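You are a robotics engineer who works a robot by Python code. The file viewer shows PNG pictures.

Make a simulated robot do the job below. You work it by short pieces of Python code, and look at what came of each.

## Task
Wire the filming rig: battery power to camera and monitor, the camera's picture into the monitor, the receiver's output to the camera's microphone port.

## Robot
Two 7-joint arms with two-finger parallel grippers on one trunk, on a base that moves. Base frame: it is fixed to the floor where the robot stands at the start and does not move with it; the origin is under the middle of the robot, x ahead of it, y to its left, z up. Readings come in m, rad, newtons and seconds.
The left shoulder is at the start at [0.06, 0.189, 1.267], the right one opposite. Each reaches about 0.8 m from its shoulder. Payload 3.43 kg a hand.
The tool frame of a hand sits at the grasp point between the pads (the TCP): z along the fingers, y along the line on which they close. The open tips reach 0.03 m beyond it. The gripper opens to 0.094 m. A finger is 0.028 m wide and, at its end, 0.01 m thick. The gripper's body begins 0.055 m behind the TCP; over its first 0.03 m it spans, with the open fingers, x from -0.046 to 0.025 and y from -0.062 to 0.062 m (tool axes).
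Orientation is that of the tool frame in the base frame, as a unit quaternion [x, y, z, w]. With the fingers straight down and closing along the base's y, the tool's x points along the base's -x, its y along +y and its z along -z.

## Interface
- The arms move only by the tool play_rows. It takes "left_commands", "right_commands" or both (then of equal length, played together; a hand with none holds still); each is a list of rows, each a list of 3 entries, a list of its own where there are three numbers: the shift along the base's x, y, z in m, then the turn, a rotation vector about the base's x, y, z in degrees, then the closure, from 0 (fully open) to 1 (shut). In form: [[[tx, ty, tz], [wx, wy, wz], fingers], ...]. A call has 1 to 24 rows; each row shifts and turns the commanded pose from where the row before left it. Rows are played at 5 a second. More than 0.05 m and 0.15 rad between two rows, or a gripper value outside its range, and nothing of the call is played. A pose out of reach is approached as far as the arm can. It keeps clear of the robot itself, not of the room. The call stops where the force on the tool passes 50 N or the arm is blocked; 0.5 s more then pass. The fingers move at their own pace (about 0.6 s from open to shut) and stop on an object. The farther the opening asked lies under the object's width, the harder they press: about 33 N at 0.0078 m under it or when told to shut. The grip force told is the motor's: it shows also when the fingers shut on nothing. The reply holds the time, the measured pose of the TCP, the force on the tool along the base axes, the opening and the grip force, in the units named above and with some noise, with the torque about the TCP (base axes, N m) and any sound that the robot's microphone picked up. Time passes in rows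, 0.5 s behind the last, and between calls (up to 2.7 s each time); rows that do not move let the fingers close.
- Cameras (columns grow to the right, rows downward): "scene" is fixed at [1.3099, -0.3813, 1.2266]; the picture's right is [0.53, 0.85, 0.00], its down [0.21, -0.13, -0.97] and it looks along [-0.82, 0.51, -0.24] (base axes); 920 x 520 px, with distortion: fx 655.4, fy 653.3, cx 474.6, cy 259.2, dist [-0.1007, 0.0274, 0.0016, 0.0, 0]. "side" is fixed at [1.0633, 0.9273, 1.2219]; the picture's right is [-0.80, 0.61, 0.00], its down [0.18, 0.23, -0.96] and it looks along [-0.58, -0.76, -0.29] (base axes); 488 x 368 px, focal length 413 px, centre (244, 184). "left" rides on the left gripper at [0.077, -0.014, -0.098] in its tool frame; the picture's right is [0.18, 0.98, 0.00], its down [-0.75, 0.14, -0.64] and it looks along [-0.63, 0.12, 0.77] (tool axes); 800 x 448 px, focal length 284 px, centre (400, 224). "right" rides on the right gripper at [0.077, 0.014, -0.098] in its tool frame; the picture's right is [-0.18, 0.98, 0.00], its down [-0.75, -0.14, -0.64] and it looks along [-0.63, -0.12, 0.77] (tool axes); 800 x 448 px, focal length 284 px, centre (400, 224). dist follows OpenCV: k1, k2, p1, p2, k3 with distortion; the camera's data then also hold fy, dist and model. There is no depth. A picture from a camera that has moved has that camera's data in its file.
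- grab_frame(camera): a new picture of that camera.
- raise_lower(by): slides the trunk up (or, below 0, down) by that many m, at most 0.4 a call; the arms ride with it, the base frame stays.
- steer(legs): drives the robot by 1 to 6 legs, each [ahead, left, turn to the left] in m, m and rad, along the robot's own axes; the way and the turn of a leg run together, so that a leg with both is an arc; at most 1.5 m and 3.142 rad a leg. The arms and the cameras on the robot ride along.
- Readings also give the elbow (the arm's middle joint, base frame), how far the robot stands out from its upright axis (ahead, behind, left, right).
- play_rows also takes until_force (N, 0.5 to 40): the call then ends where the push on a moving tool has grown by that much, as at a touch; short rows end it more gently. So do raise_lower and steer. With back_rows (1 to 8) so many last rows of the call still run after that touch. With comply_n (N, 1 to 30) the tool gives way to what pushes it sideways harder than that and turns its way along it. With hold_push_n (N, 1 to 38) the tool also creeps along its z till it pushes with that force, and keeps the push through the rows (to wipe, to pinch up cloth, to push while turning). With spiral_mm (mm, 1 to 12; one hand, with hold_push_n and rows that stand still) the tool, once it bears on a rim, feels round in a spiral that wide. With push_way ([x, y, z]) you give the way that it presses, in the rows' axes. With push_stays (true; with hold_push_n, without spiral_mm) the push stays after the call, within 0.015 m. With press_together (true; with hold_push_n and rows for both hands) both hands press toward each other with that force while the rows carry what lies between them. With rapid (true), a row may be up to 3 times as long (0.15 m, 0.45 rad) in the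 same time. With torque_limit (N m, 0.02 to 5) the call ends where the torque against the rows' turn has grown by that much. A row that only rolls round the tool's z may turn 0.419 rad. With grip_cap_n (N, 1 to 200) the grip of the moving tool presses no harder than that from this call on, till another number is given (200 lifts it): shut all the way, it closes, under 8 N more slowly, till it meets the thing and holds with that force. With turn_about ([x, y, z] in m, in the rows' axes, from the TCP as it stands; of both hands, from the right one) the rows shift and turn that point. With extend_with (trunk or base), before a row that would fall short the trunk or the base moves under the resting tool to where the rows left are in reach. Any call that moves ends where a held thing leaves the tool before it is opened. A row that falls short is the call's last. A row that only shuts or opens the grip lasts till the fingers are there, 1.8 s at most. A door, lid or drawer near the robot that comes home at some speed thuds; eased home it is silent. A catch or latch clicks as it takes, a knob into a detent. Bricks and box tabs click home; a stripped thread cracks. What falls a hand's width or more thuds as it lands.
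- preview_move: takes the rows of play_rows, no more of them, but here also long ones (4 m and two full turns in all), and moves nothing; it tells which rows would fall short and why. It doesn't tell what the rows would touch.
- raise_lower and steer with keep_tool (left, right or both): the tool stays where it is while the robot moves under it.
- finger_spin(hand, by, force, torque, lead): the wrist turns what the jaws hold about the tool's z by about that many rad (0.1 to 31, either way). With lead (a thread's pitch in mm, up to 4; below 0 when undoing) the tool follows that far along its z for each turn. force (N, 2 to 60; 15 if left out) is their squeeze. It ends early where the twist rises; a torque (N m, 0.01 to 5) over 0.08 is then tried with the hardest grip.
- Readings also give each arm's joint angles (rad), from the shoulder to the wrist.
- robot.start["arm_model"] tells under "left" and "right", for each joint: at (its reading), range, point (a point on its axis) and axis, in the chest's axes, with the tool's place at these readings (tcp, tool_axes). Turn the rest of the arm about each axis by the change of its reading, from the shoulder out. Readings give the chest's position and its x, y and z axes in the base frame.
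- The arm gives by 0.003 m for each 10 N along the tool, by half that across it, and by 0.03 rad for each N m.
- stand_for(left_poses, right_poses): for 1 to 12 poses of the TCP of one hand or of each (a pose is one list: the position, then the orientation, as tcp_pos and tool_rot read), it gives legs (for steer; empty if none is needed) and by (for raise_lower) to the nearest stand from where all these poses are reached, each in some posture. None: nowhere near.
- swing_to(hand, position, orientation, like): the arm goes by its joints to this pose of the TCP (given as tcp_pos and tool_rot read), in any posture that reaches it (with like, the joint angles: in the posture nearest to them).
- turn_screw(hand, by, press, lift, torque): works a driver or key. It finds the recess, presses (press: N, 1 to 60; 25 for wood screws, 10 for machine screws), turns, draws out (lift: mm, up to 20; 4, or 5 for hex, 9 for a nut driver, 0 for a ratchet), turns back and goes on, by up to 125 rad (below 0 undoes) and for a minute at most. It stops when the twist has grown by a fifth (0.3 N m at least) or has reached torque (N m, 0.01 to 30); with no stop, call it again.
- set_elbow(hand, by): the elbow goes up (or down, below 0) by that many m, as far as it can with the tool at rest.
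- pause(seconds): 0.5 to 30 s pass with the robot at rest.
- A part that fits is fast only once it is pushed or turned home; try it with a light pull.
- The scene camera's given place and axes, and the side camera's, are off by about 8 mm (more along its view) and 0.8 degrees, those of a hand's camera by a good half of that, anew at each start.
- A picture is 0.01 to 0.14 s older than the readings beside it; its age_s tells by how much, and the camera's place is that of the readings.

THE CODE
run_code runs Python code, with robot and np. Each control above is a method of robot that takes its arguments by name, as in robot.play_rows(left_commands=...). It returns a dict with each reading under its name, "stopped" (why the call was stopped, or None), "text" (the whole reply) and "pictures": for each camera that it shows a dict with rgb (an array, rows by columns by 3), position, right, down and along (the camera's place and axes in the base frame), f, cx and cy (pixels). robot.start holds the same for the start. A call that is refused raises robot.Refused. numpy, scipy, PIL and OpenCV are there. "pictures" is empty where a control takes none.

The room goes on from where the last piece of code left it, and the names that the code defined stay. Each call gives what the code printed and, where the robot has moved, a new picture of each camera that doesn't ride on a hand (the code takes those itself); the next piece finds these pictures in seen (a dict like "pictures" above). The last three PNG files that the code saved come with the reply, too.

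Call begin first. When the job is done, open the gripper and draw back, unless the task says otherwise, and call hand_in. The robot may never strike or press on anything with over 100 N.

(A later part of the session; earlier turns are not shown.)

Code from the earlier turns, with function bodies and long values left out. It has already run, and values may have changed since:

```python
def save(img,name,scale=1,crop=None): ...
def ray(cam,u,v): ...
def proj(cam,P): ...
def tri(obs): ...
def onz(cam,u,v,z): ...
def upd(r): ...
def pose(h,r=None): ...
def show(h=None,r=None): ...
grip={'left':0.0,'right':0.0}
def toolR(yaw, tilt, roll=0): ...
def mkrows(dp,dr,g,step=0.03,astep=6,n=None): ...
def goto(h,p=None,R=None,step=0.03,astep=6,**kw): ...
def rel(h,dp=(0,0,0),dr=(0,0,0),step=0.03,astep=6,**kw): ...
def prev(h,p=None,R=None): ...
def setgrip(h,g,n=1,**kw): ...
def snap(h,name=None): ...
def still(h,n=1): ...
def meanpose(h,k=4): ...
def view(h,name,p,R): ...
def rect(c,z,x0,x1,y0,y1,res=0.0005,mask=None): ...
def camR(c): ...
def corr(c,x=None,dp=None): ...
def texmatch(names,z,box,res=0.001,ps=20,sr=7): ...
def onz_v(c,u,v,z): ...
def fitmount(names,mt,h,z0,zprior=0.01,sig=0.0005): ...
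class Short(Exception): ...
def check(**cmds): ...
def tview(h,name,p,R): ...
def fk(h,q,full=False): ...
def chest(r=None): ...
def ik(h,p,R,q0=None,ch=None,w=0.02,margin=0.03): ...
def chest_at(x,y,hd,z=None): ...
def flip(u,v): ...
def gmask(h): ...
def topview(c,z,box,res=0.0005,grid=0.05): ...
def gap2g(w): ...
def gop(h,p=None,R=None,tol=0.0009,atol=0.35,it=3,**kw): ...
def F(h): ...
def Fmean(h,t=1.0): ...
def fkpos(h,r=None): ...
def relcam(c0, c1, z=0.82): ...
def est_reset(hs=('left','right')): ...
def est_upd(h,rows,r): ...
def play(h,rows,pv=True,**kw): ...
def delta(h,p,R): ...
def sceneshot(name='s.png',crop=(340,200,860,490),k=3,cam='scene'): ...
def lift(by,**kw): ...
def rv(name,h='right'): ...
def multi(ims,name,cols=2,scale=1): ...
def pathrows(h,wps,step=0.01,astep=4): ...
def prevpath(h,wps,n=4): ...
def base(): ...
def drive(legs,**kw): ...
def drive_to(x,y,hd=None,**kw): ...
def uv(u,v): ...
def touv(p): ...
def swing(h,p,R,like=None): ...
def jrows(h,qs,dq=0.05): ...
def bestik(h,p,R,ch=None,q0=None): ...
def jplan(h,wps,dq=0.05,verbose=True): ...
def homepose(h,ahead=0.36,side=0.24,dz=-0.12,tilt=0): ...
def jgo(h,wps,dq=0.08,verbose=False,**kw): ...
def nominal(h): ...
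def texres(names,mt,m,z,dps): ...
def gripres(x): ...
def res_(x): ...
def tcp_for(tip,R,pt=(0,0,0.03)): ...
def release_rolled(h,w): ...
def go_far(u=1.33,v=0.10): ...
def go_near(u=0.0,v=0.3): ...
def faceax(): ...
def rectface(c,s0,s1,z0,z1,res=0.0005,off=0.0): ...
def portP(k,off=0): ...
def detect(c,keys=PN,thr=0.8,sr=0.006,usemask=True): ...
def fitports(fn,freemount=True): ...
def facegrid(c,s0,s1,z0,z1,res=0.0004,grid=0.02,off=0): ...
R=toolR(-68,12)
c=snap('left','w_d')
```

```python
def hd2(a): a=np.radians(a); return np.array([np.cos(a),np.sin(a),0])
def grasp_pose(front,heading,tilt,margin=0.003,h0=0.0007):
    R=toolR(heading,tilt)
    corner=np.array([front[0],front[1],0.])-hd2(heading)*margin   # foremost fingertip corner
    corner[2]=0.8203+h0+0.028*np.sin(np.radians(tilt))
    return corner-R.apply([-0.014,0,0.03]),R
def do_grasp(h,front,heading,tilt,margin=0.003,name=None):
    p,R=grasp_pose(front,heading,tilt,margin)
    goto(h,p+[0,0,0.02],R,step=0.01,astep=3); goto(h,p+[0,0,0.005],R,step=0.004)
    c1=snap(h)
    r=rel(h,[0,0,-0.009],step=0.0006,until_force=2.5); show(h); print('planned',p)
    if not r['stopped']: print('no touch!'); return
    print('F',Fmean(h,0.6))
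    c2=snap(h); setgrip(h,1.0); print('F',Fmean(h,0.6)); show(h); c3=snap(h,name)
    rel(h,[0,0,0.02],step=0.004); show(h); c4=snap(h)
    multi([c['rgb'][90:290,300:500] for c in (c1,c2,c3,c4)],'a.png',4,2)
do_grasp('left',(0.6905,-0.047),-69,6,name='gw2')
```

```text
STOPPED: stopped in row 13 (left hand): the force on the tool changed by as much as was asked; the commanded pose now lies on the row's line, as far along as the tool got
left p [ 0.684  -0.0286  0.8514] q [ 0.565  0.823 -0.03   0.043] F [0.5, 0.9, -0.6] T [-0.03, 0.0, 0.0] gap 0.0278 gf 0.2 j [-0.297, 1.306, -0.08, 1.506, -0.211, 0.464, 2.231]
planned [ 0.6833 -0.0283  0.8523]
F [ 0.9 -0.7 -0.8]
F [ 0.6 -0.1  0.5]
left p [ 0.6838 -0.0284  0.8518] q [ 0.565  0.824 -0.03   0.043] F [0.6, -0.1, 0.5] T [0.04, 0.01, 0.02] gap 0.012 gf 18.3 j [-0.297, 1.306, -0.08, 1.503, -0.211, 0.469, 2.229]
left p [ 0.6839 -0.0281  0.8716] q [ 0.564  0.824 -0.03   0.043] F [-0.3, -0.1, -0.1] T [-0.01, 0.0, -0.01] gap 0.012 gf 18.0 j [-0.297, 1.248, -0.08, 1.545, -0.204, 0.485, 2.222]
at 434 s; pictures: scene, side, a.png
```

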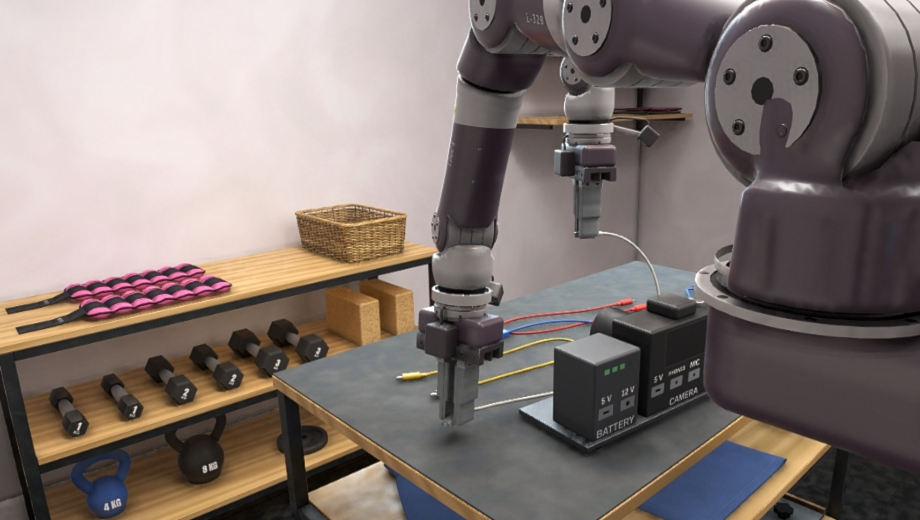

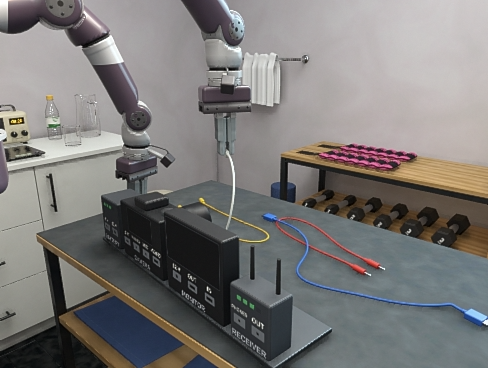

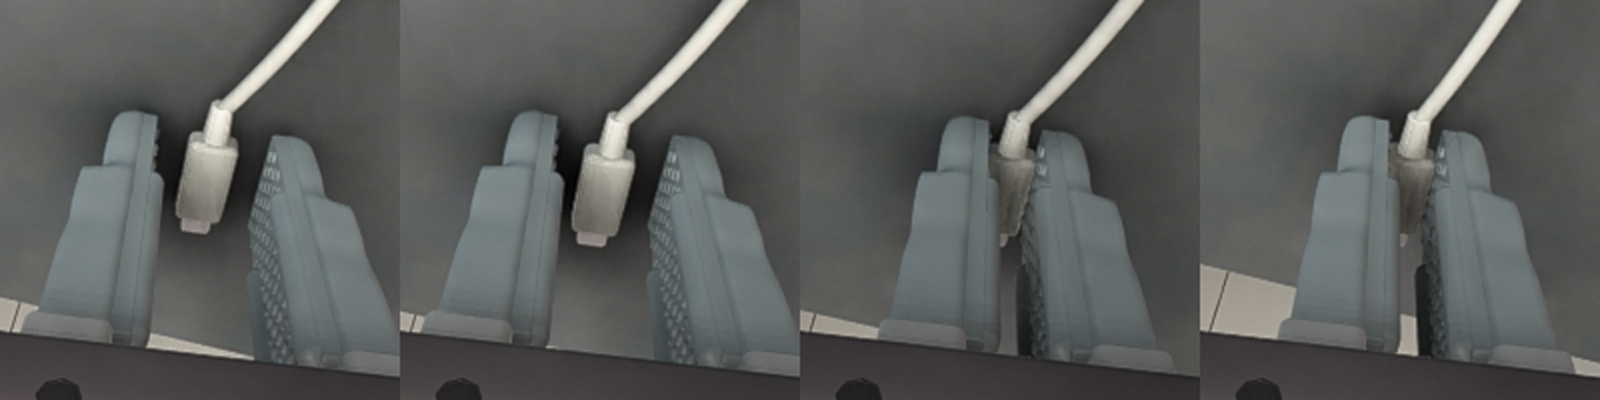

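```python
setgrip('left',1.0,grip_cap_n=200); show('left')
goto('left',(0.665,-0.03,0.93),toolR(-75,6),step=0.01)
W=[((0.60,0.33,1.06),toolR(-170,0)),((0.59,0.44,1.0),toolR(130,0)),((0.585,0.49,0.90),toolR(97,0))]
t=prevpath('right',W,8)
if 'every' in t:
    play('right',pathrows('right',W,0.01,5)); show()
c=snap('right'); save(c['rgb'],'a.png',2)
c=snap('left'); save(c['rgb'],'b.png',2)
a_=sceneshot('s.png',(60,100,488,368),3,'side')
```

```text
left p [ 0.6838 -0.0279  0.8716] q [ 0.564  0.824 -0.03   0.043] F [0.0, 0.1, -1.4] T [0.02, 0.01, 0.0] gap 0.0118 gf 33.1 j [-0.297, 1.248, -0.08, 1.545, -0.202, 0.487, 2.22]
every row is in reach
left p [ 0.6639 -0.0293  0.9304] q [ 0.61   0.791 -0.032  0.044] F [0.0, 0.3, 0.4] T [0.0, 0.01, -0.05] gap 0.0118 gf 33.3 j [-0.29, 1.143, -0.117, 1.552, -0.175, 0.607, 2.066]
right p [0.586  0.4919 0.9003] q [ 0.751 -0.661 -0.001  0.001] F [0.4, -0.1, -0.4] T [-0.03, 0.03, -0.04] gap 0.007 gf 32.8 j [0.552, 1.162, 0.133, 1.196, 0.0, 0.646, 1.089]
at 446 s; pictures: scene, side, a.png, b.png, s.png
```

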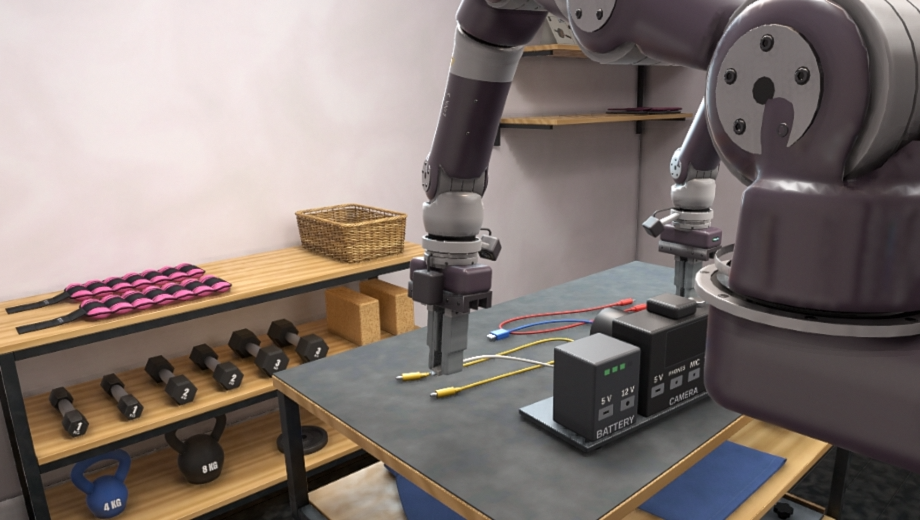

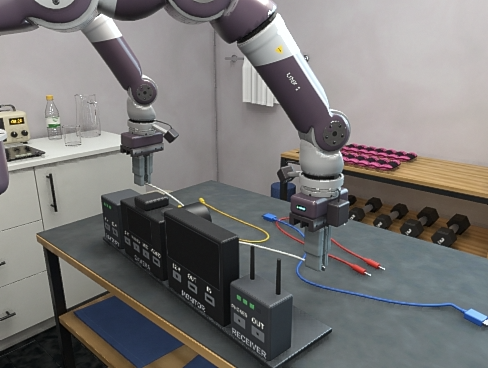

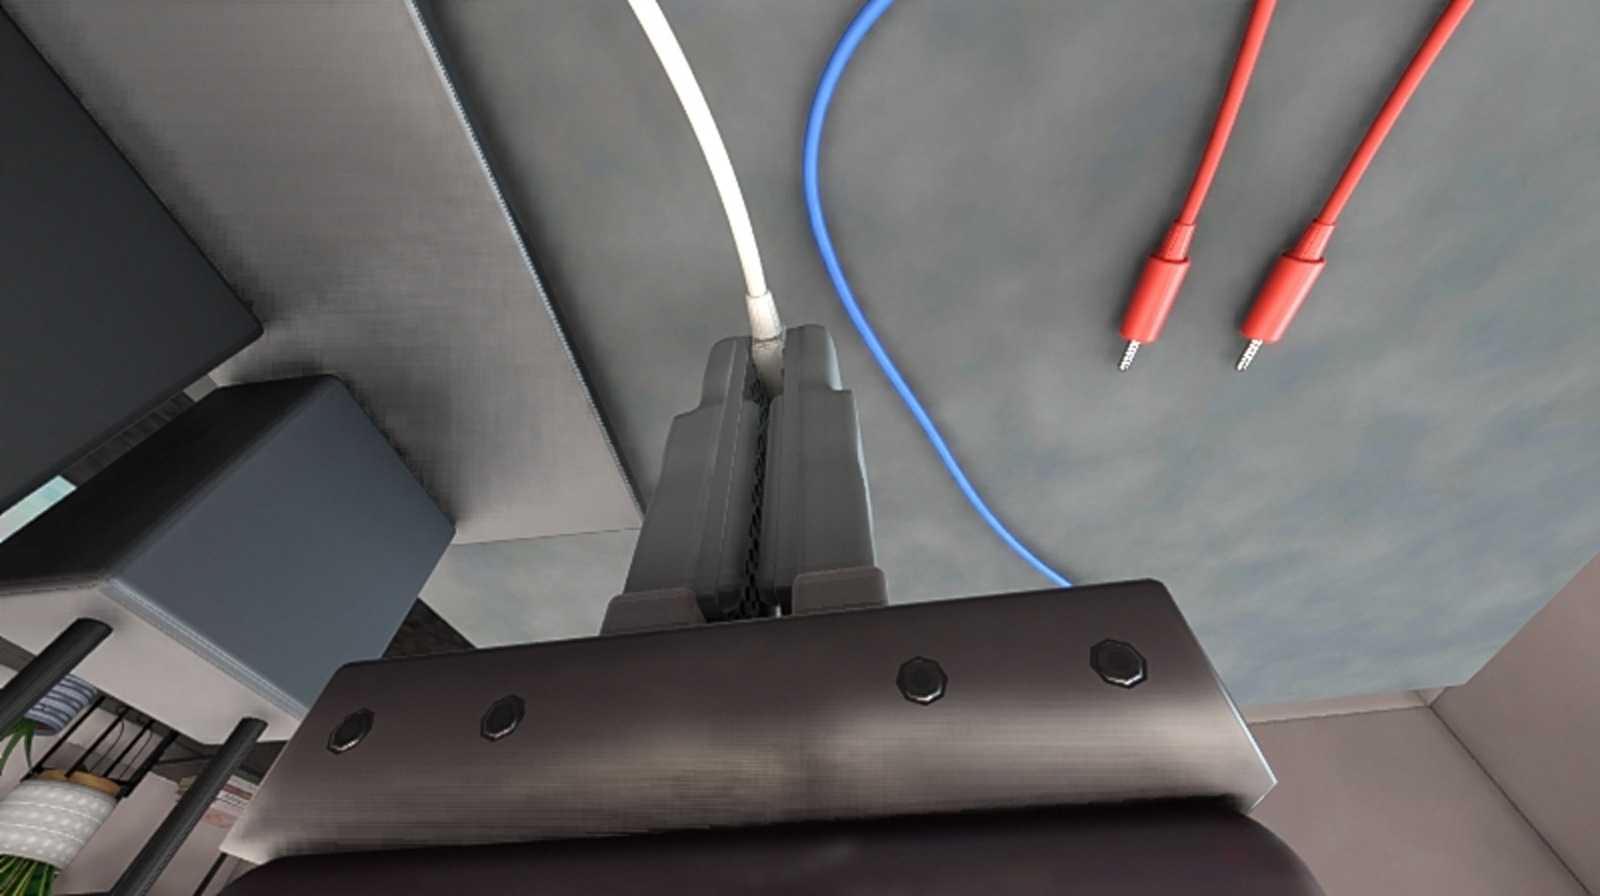

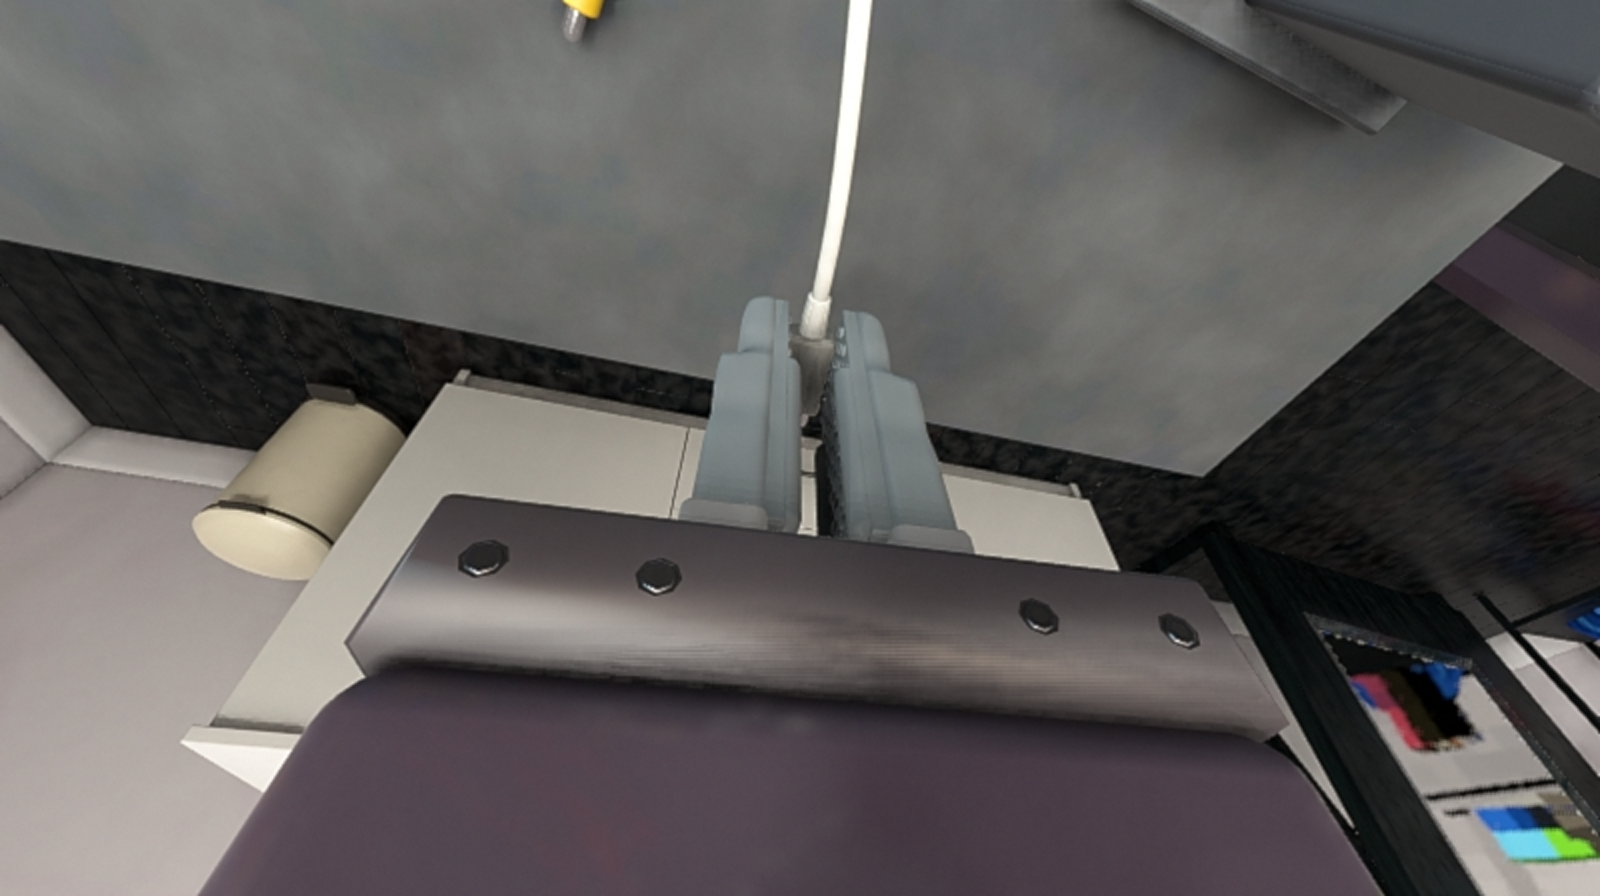

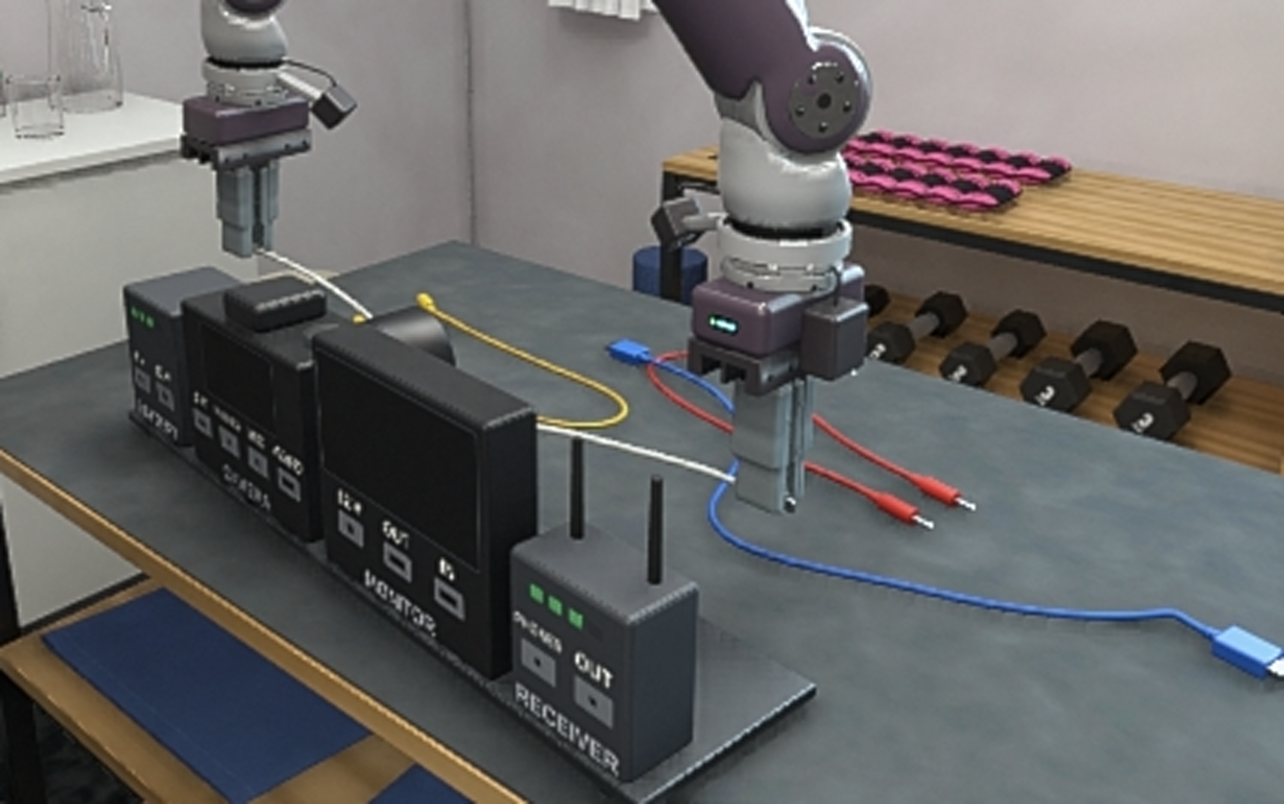

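```python
R=toolR(95,0)
goto('right',(0.606,0.485,0.864),R,step=0.008)
r=rel('right',[0,0,-0.008],step=0.001,until_force=3); show('right')
setgrip('right',gap2g(0.03),2); c1=snap('right')
rel('right',[0,0,0.045],step=0.008); upd(robot.pause(seconds=1)); c2=snap('right')
multi([c['rgb'][0:290,250:550] for c in (c1,c2)],'a.png',2,2.5)
save(topview(c2,0.827,(0.55,0.67,0.42,0.54),0.00015,0.01),'b.png')
```

```text
right p [0.6043 0.4874 0.8565] q [ 0.736 -0.677  0.002 -0.001] F [-0.5, 0.8, 0.6] T [-0.01, 0.01, -0.03] gap 0.007 gf 32.7 j [0.557, 1.211, 0.183, 1.206, 0.0, 0.541, 1.127]
at 453 s; pictures: scene, side, a.png, b.png
```

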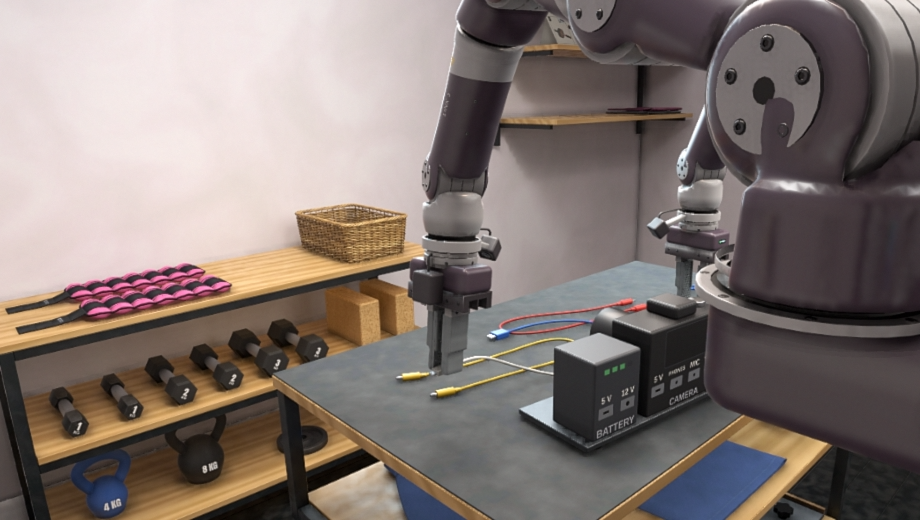

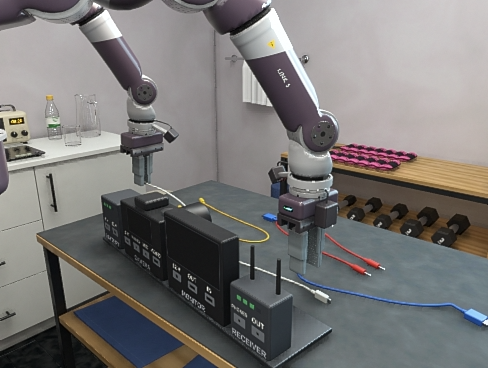

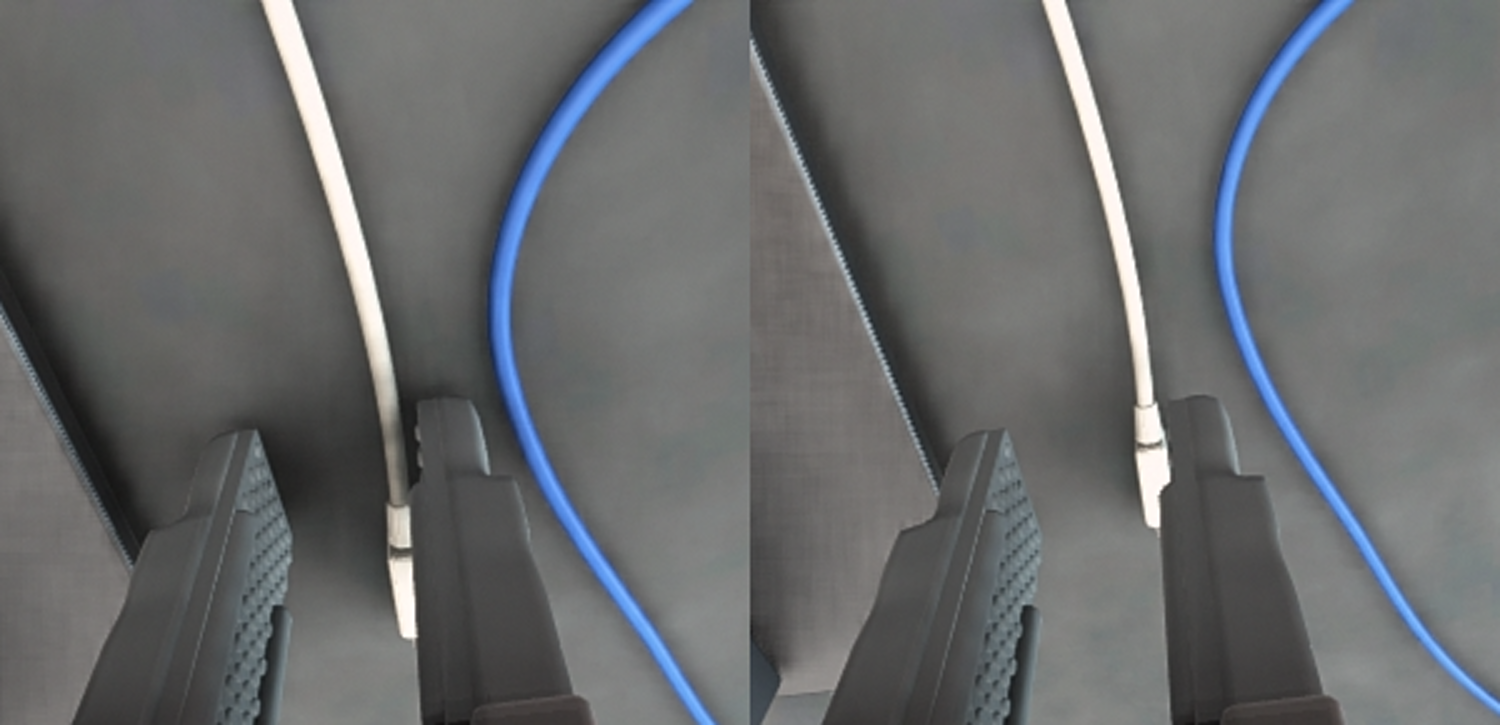

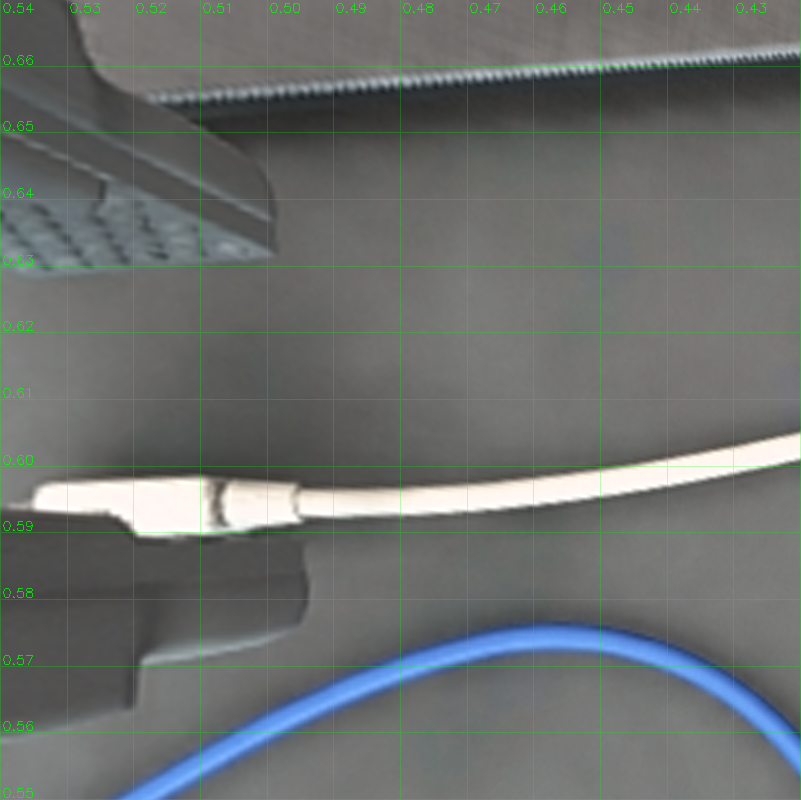

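```python
goto('right',(0.612,0.50,0.92),toolR(95,0))
ims=[]
for p,y in [((0.64,-0.02,1.0),-95),((0.63,0.0,1.07),-115),((0.63,0.02,1.12),-140),((0.63,0.03,1.14),-169)]:
    goto('left',p,toolR(y,6),step=0.008,astep=3); c=snap('right'); ims.append(c['rgb'][0:290,250:550])
multi(ims,'a.png',4,1.35); show('left')
a_=sceneshot('s.png',(60,40,488,368),3,'side')
```

```text
left p [0.6295 0.0312 1.1401] q [ 0.994  0.093 -0.051  0.003] F [1.2, 0.6, 0.2] T [0.01, 0.01, 0.03] gap 0.0118 gf 32.9 j [-0.374, 0.817, -0.229, 1.501, -0.04, 0.953, 0.386]
at 464 s; pictures: scene, side, a.png, s.png
```

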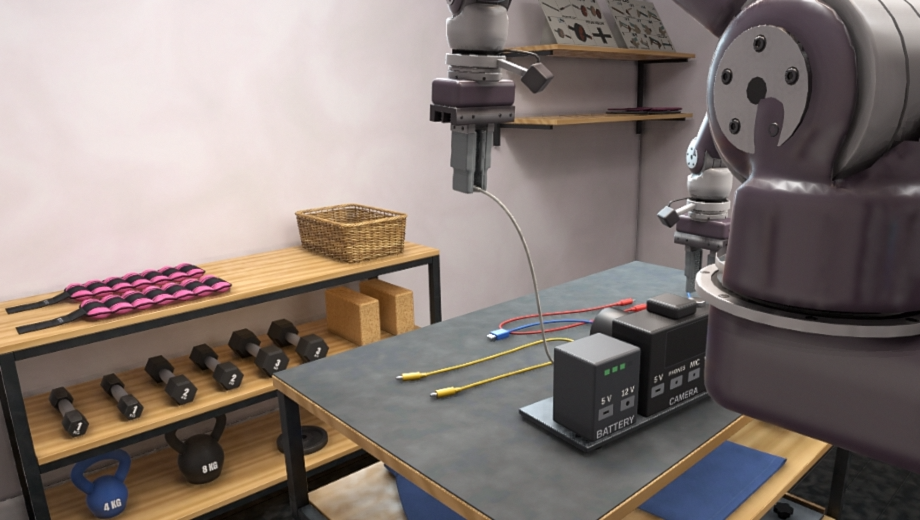

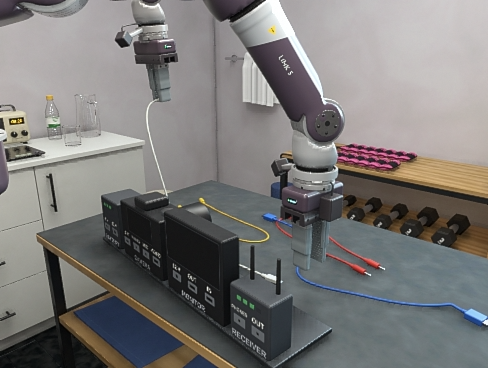

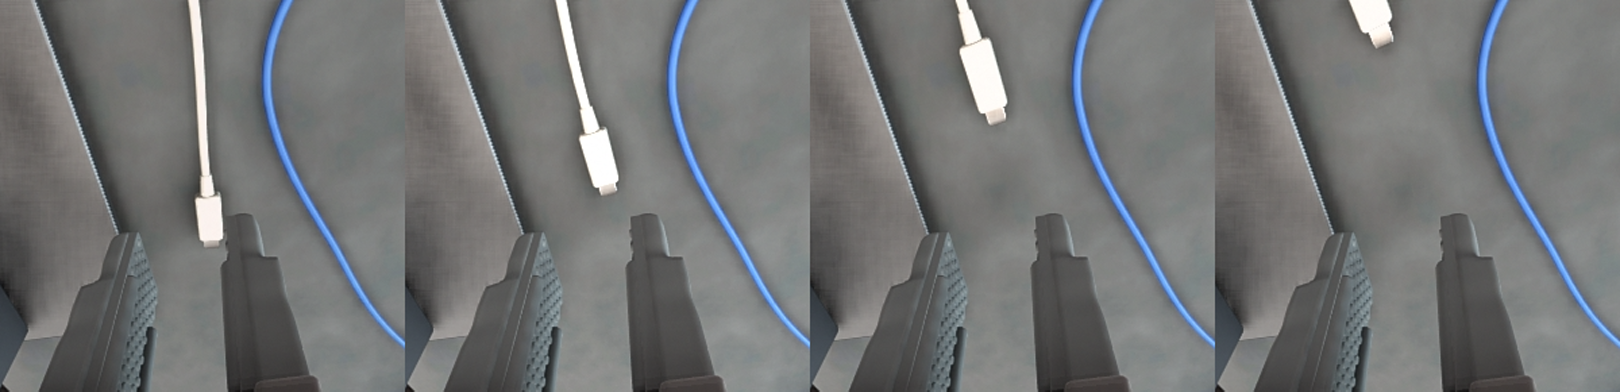

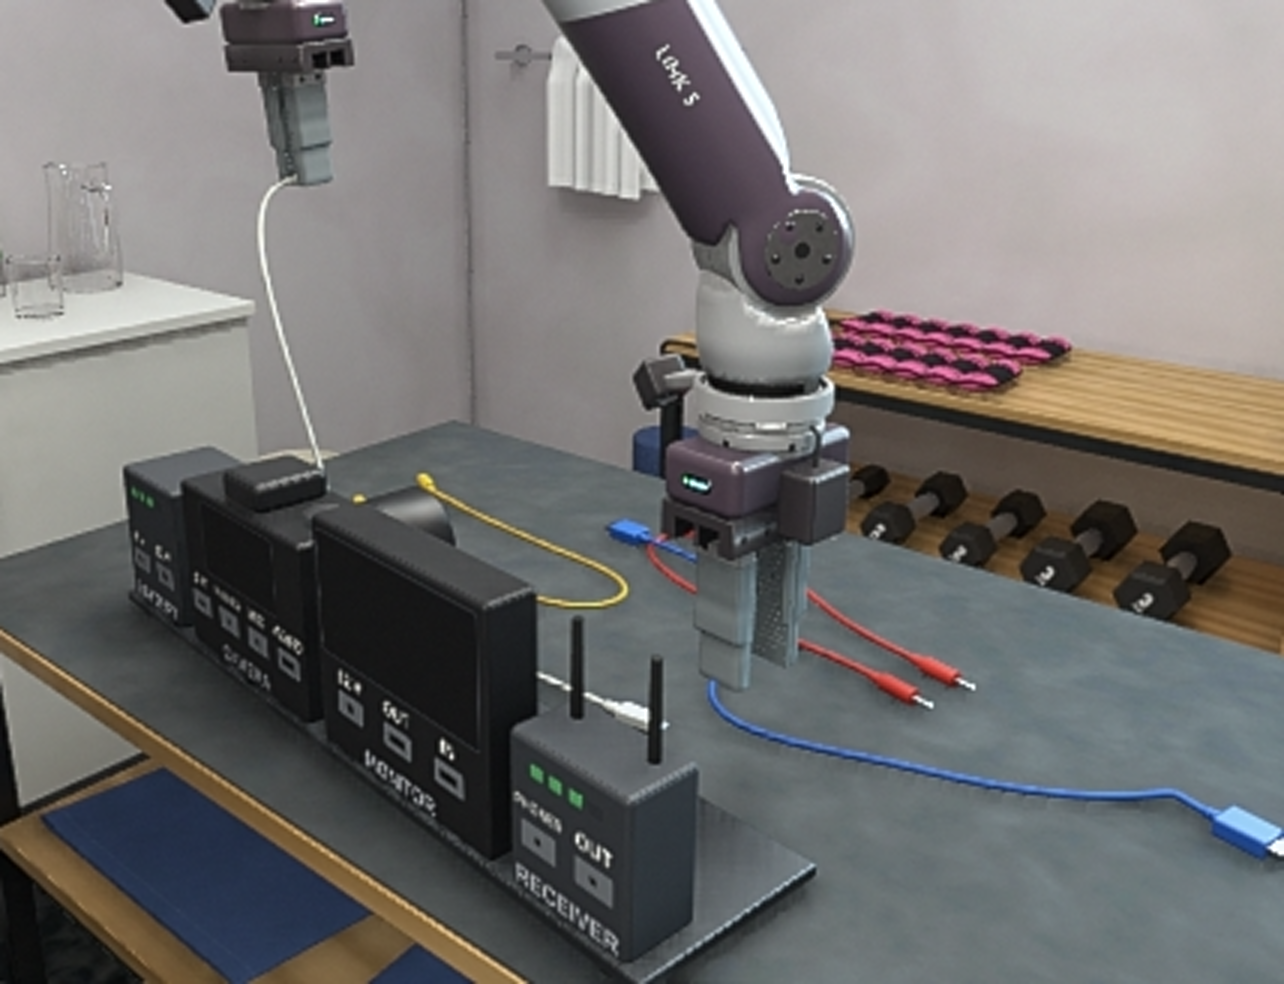

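```python
c1=view('right','w_e',(0.622,0.42,0.90),toolR(95,0))
c2=view('right','w_f',(0.60,0.43,0.89),toolR(70,0))
save(np.hstack([topview(c,0.827,(0.57,0.67,0.37,0.47),0.00015,0.01) for c in (c1,c2)]),'b.png')
multi([c['rgb'][0:290,250:550] for c in (c1,c2)],'a.png',2,2.5)
```

```text
w_e [0.6208 0.4204 0.9002] 0.2 [0.428, 0.981, 0.267, 1.438, -0.007, 0.454, 1.257]
w_f [0.6004 0.4308 0.8906] 0.3 [0.438, 1.068, 0.229, 1.319, -0.009, 0.522, 1.684]
at 467 s; pictures: scene, side, b.png, a.png
```

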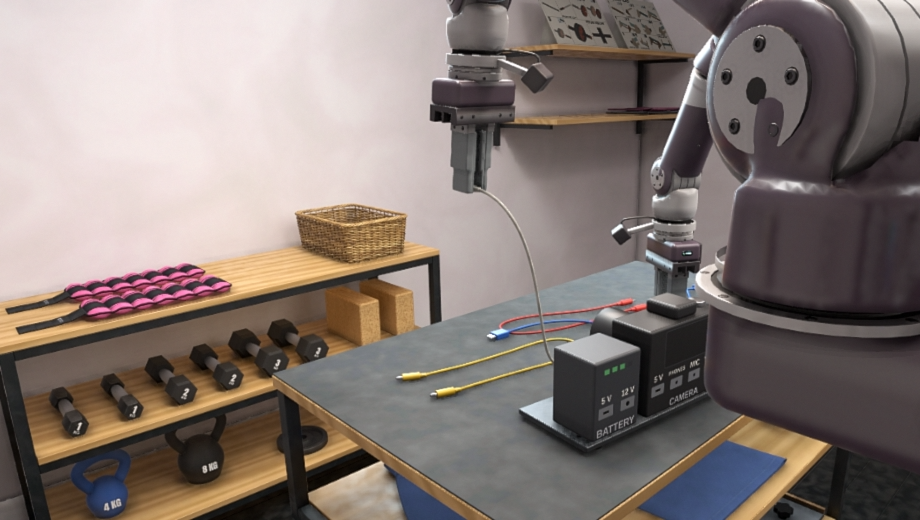

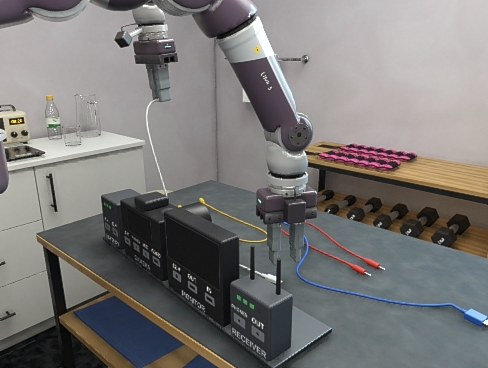

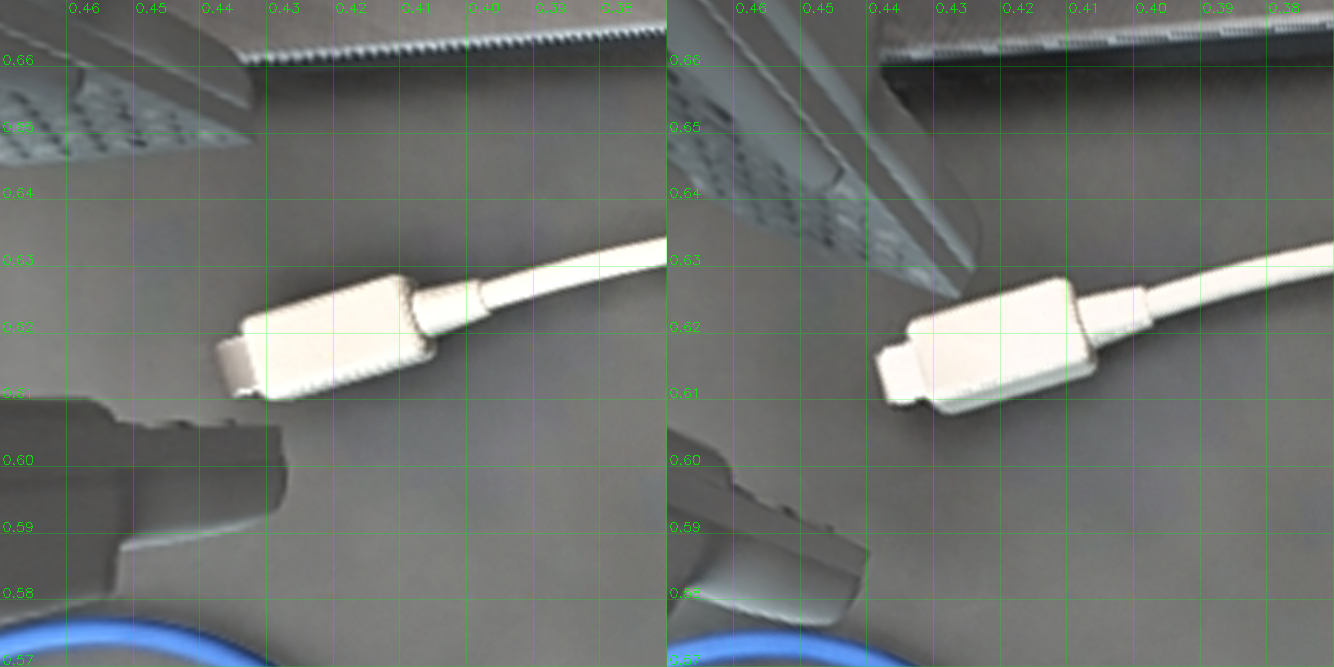

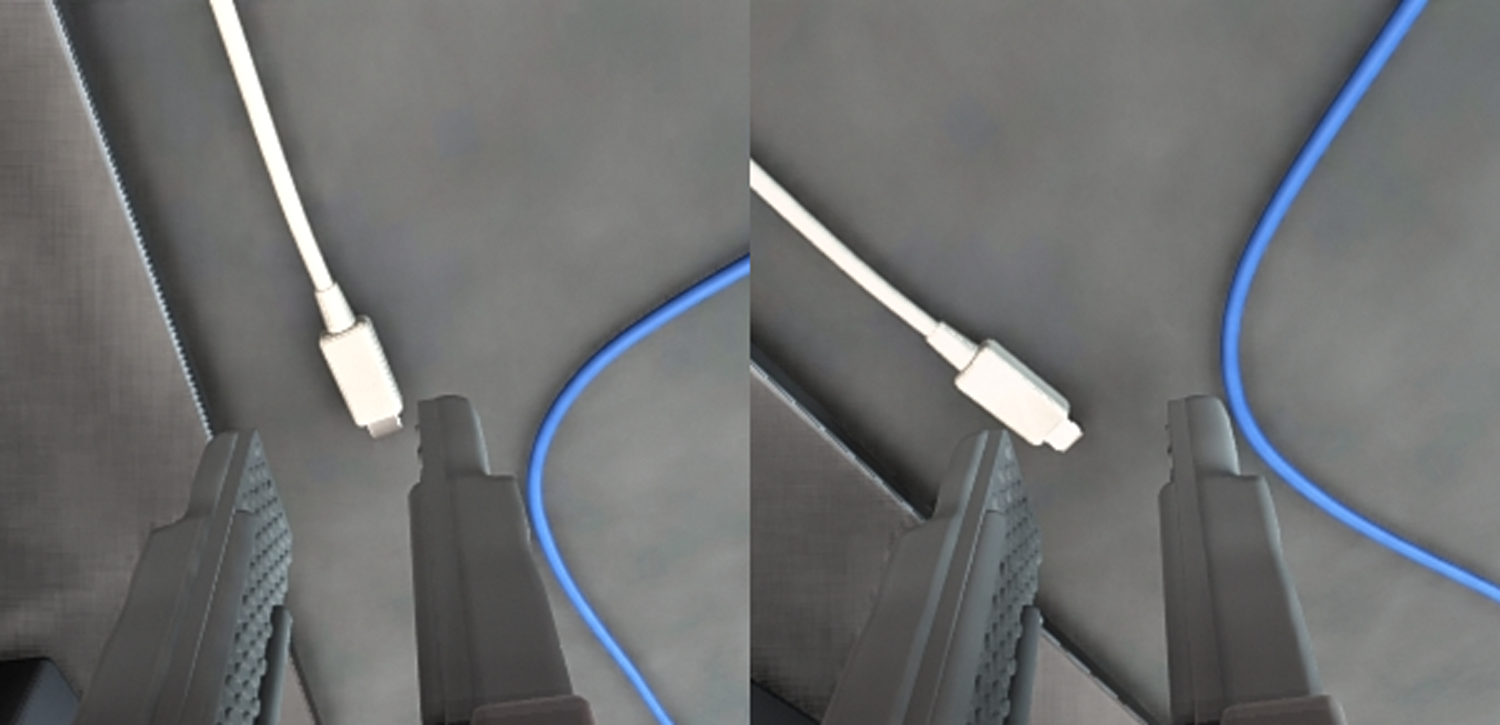

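```python
grip['right']=gap2g(0.028)
do_grasp('right',(0.616,0.432),105,8,name='gw1')
```

```text
STOPPED: stopped in row 13 (right hand): the force on the tool changed by as much as was asked; the commanded pose now lies on the row's line, as far along as the tool got
right p [0.6236 0.4116 0.8507] q [ 0.793 -0.606 -0.053 -0.041] F [0.6, 0.3, 0.0] T [-0.01, -0.05, -0.01] gap 0.0279 gf 0.1 j [0.354, 1.065, 0.339, 1.375, -0.391, 0.328, 1.515]
planned [0.6214 0.4117 0.8527]
F [0.6 0.1 1.3]
F [-0.8 -0.1  1.2]
right p [0.6234 0.4117 0.8508] q [ 0.793 -0.605 -0.057 -0.041] F [-0.8, -0.1, 1.2] T [0.02, -0.02, 0.0] gap 0.0117 gf 32.8 j [0.354, 1.059, 0.346, 1.377, -0.412, 0.319, 1.536]
right p [0.6224 0.4121 0.8699] q [ 0.793 -0.606 -0.057 -0.04 ] F [0.5, 0.3, 0.1] T [0.05, -0.04, -0.03] gap 0.0117 gf 32.8 j [0.353, 1.005, 0.344, 1.419, -0.391, 0.335, 1.517]
at 478 s; pictures: scene, side, a.png
```

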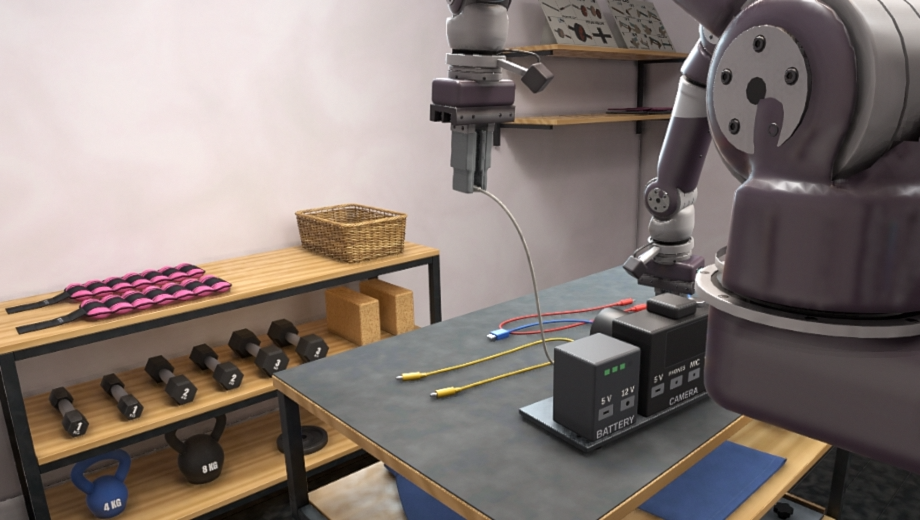

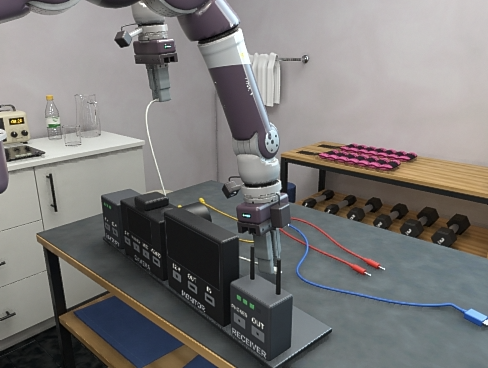

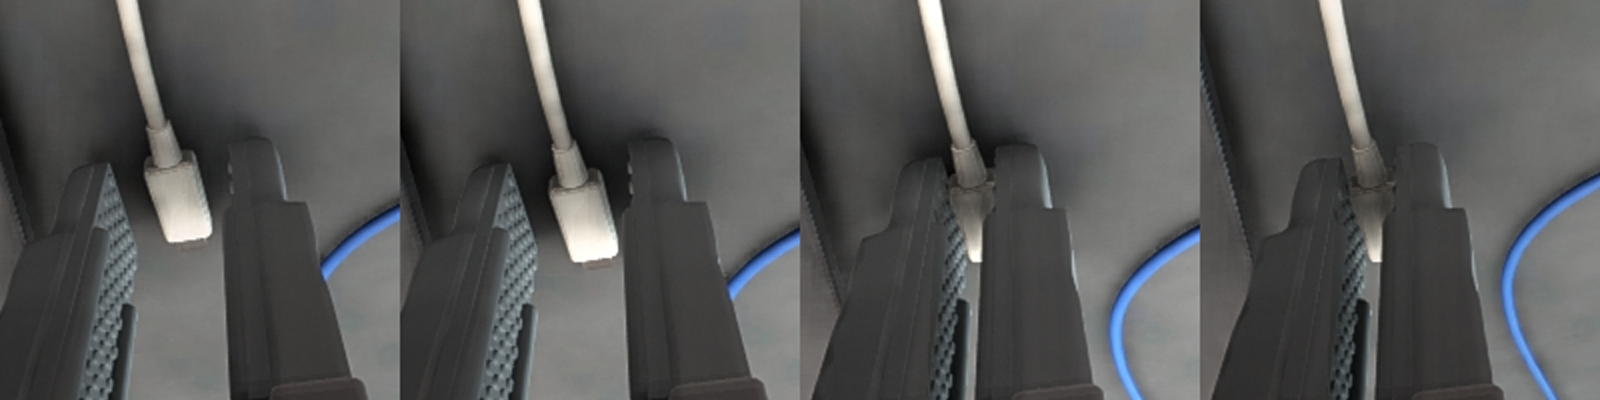

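```python
W=[((0.61,0.42,0.98),toolR(110,8)),((0.60,0.43,1.08),toolR(150,8)),((0.60,0.43,1.13),toolR(191,12))]
t=prevpath('right',W,8)
if 'every' in t:
    play('right',pathrows('right',W,0.012,5))
    lift(0.15); show()
a_=sceneshot('s.png',(60,0,488,368),3,'side')
```

```text
every row is in reach
left p [0.6279 0.0287 1.2904] q [ 0.994  0.095 -0.051  0.003] F [0.3, 0.1, 0.1] T [-0.03, 0.0, -0.03] gap 0.0118 gf 33.0 j [-0.374, 0.817, -0.227, 1.503, -0.04, 0.951, 0.387]
right p [0.598  0.4281 1.2797] q [ 0.99   0.094 -0.105  0.008] F [0.1, -1.2, -0.4] T [-0.03, -0.01, -0.03] gap 0.0117 gf 33.1 j [0.478, 0.51, 0.105, 1.641, 0.143, 0.702, -0.571]
at 487 s; pictures: scene, side, s.png
```

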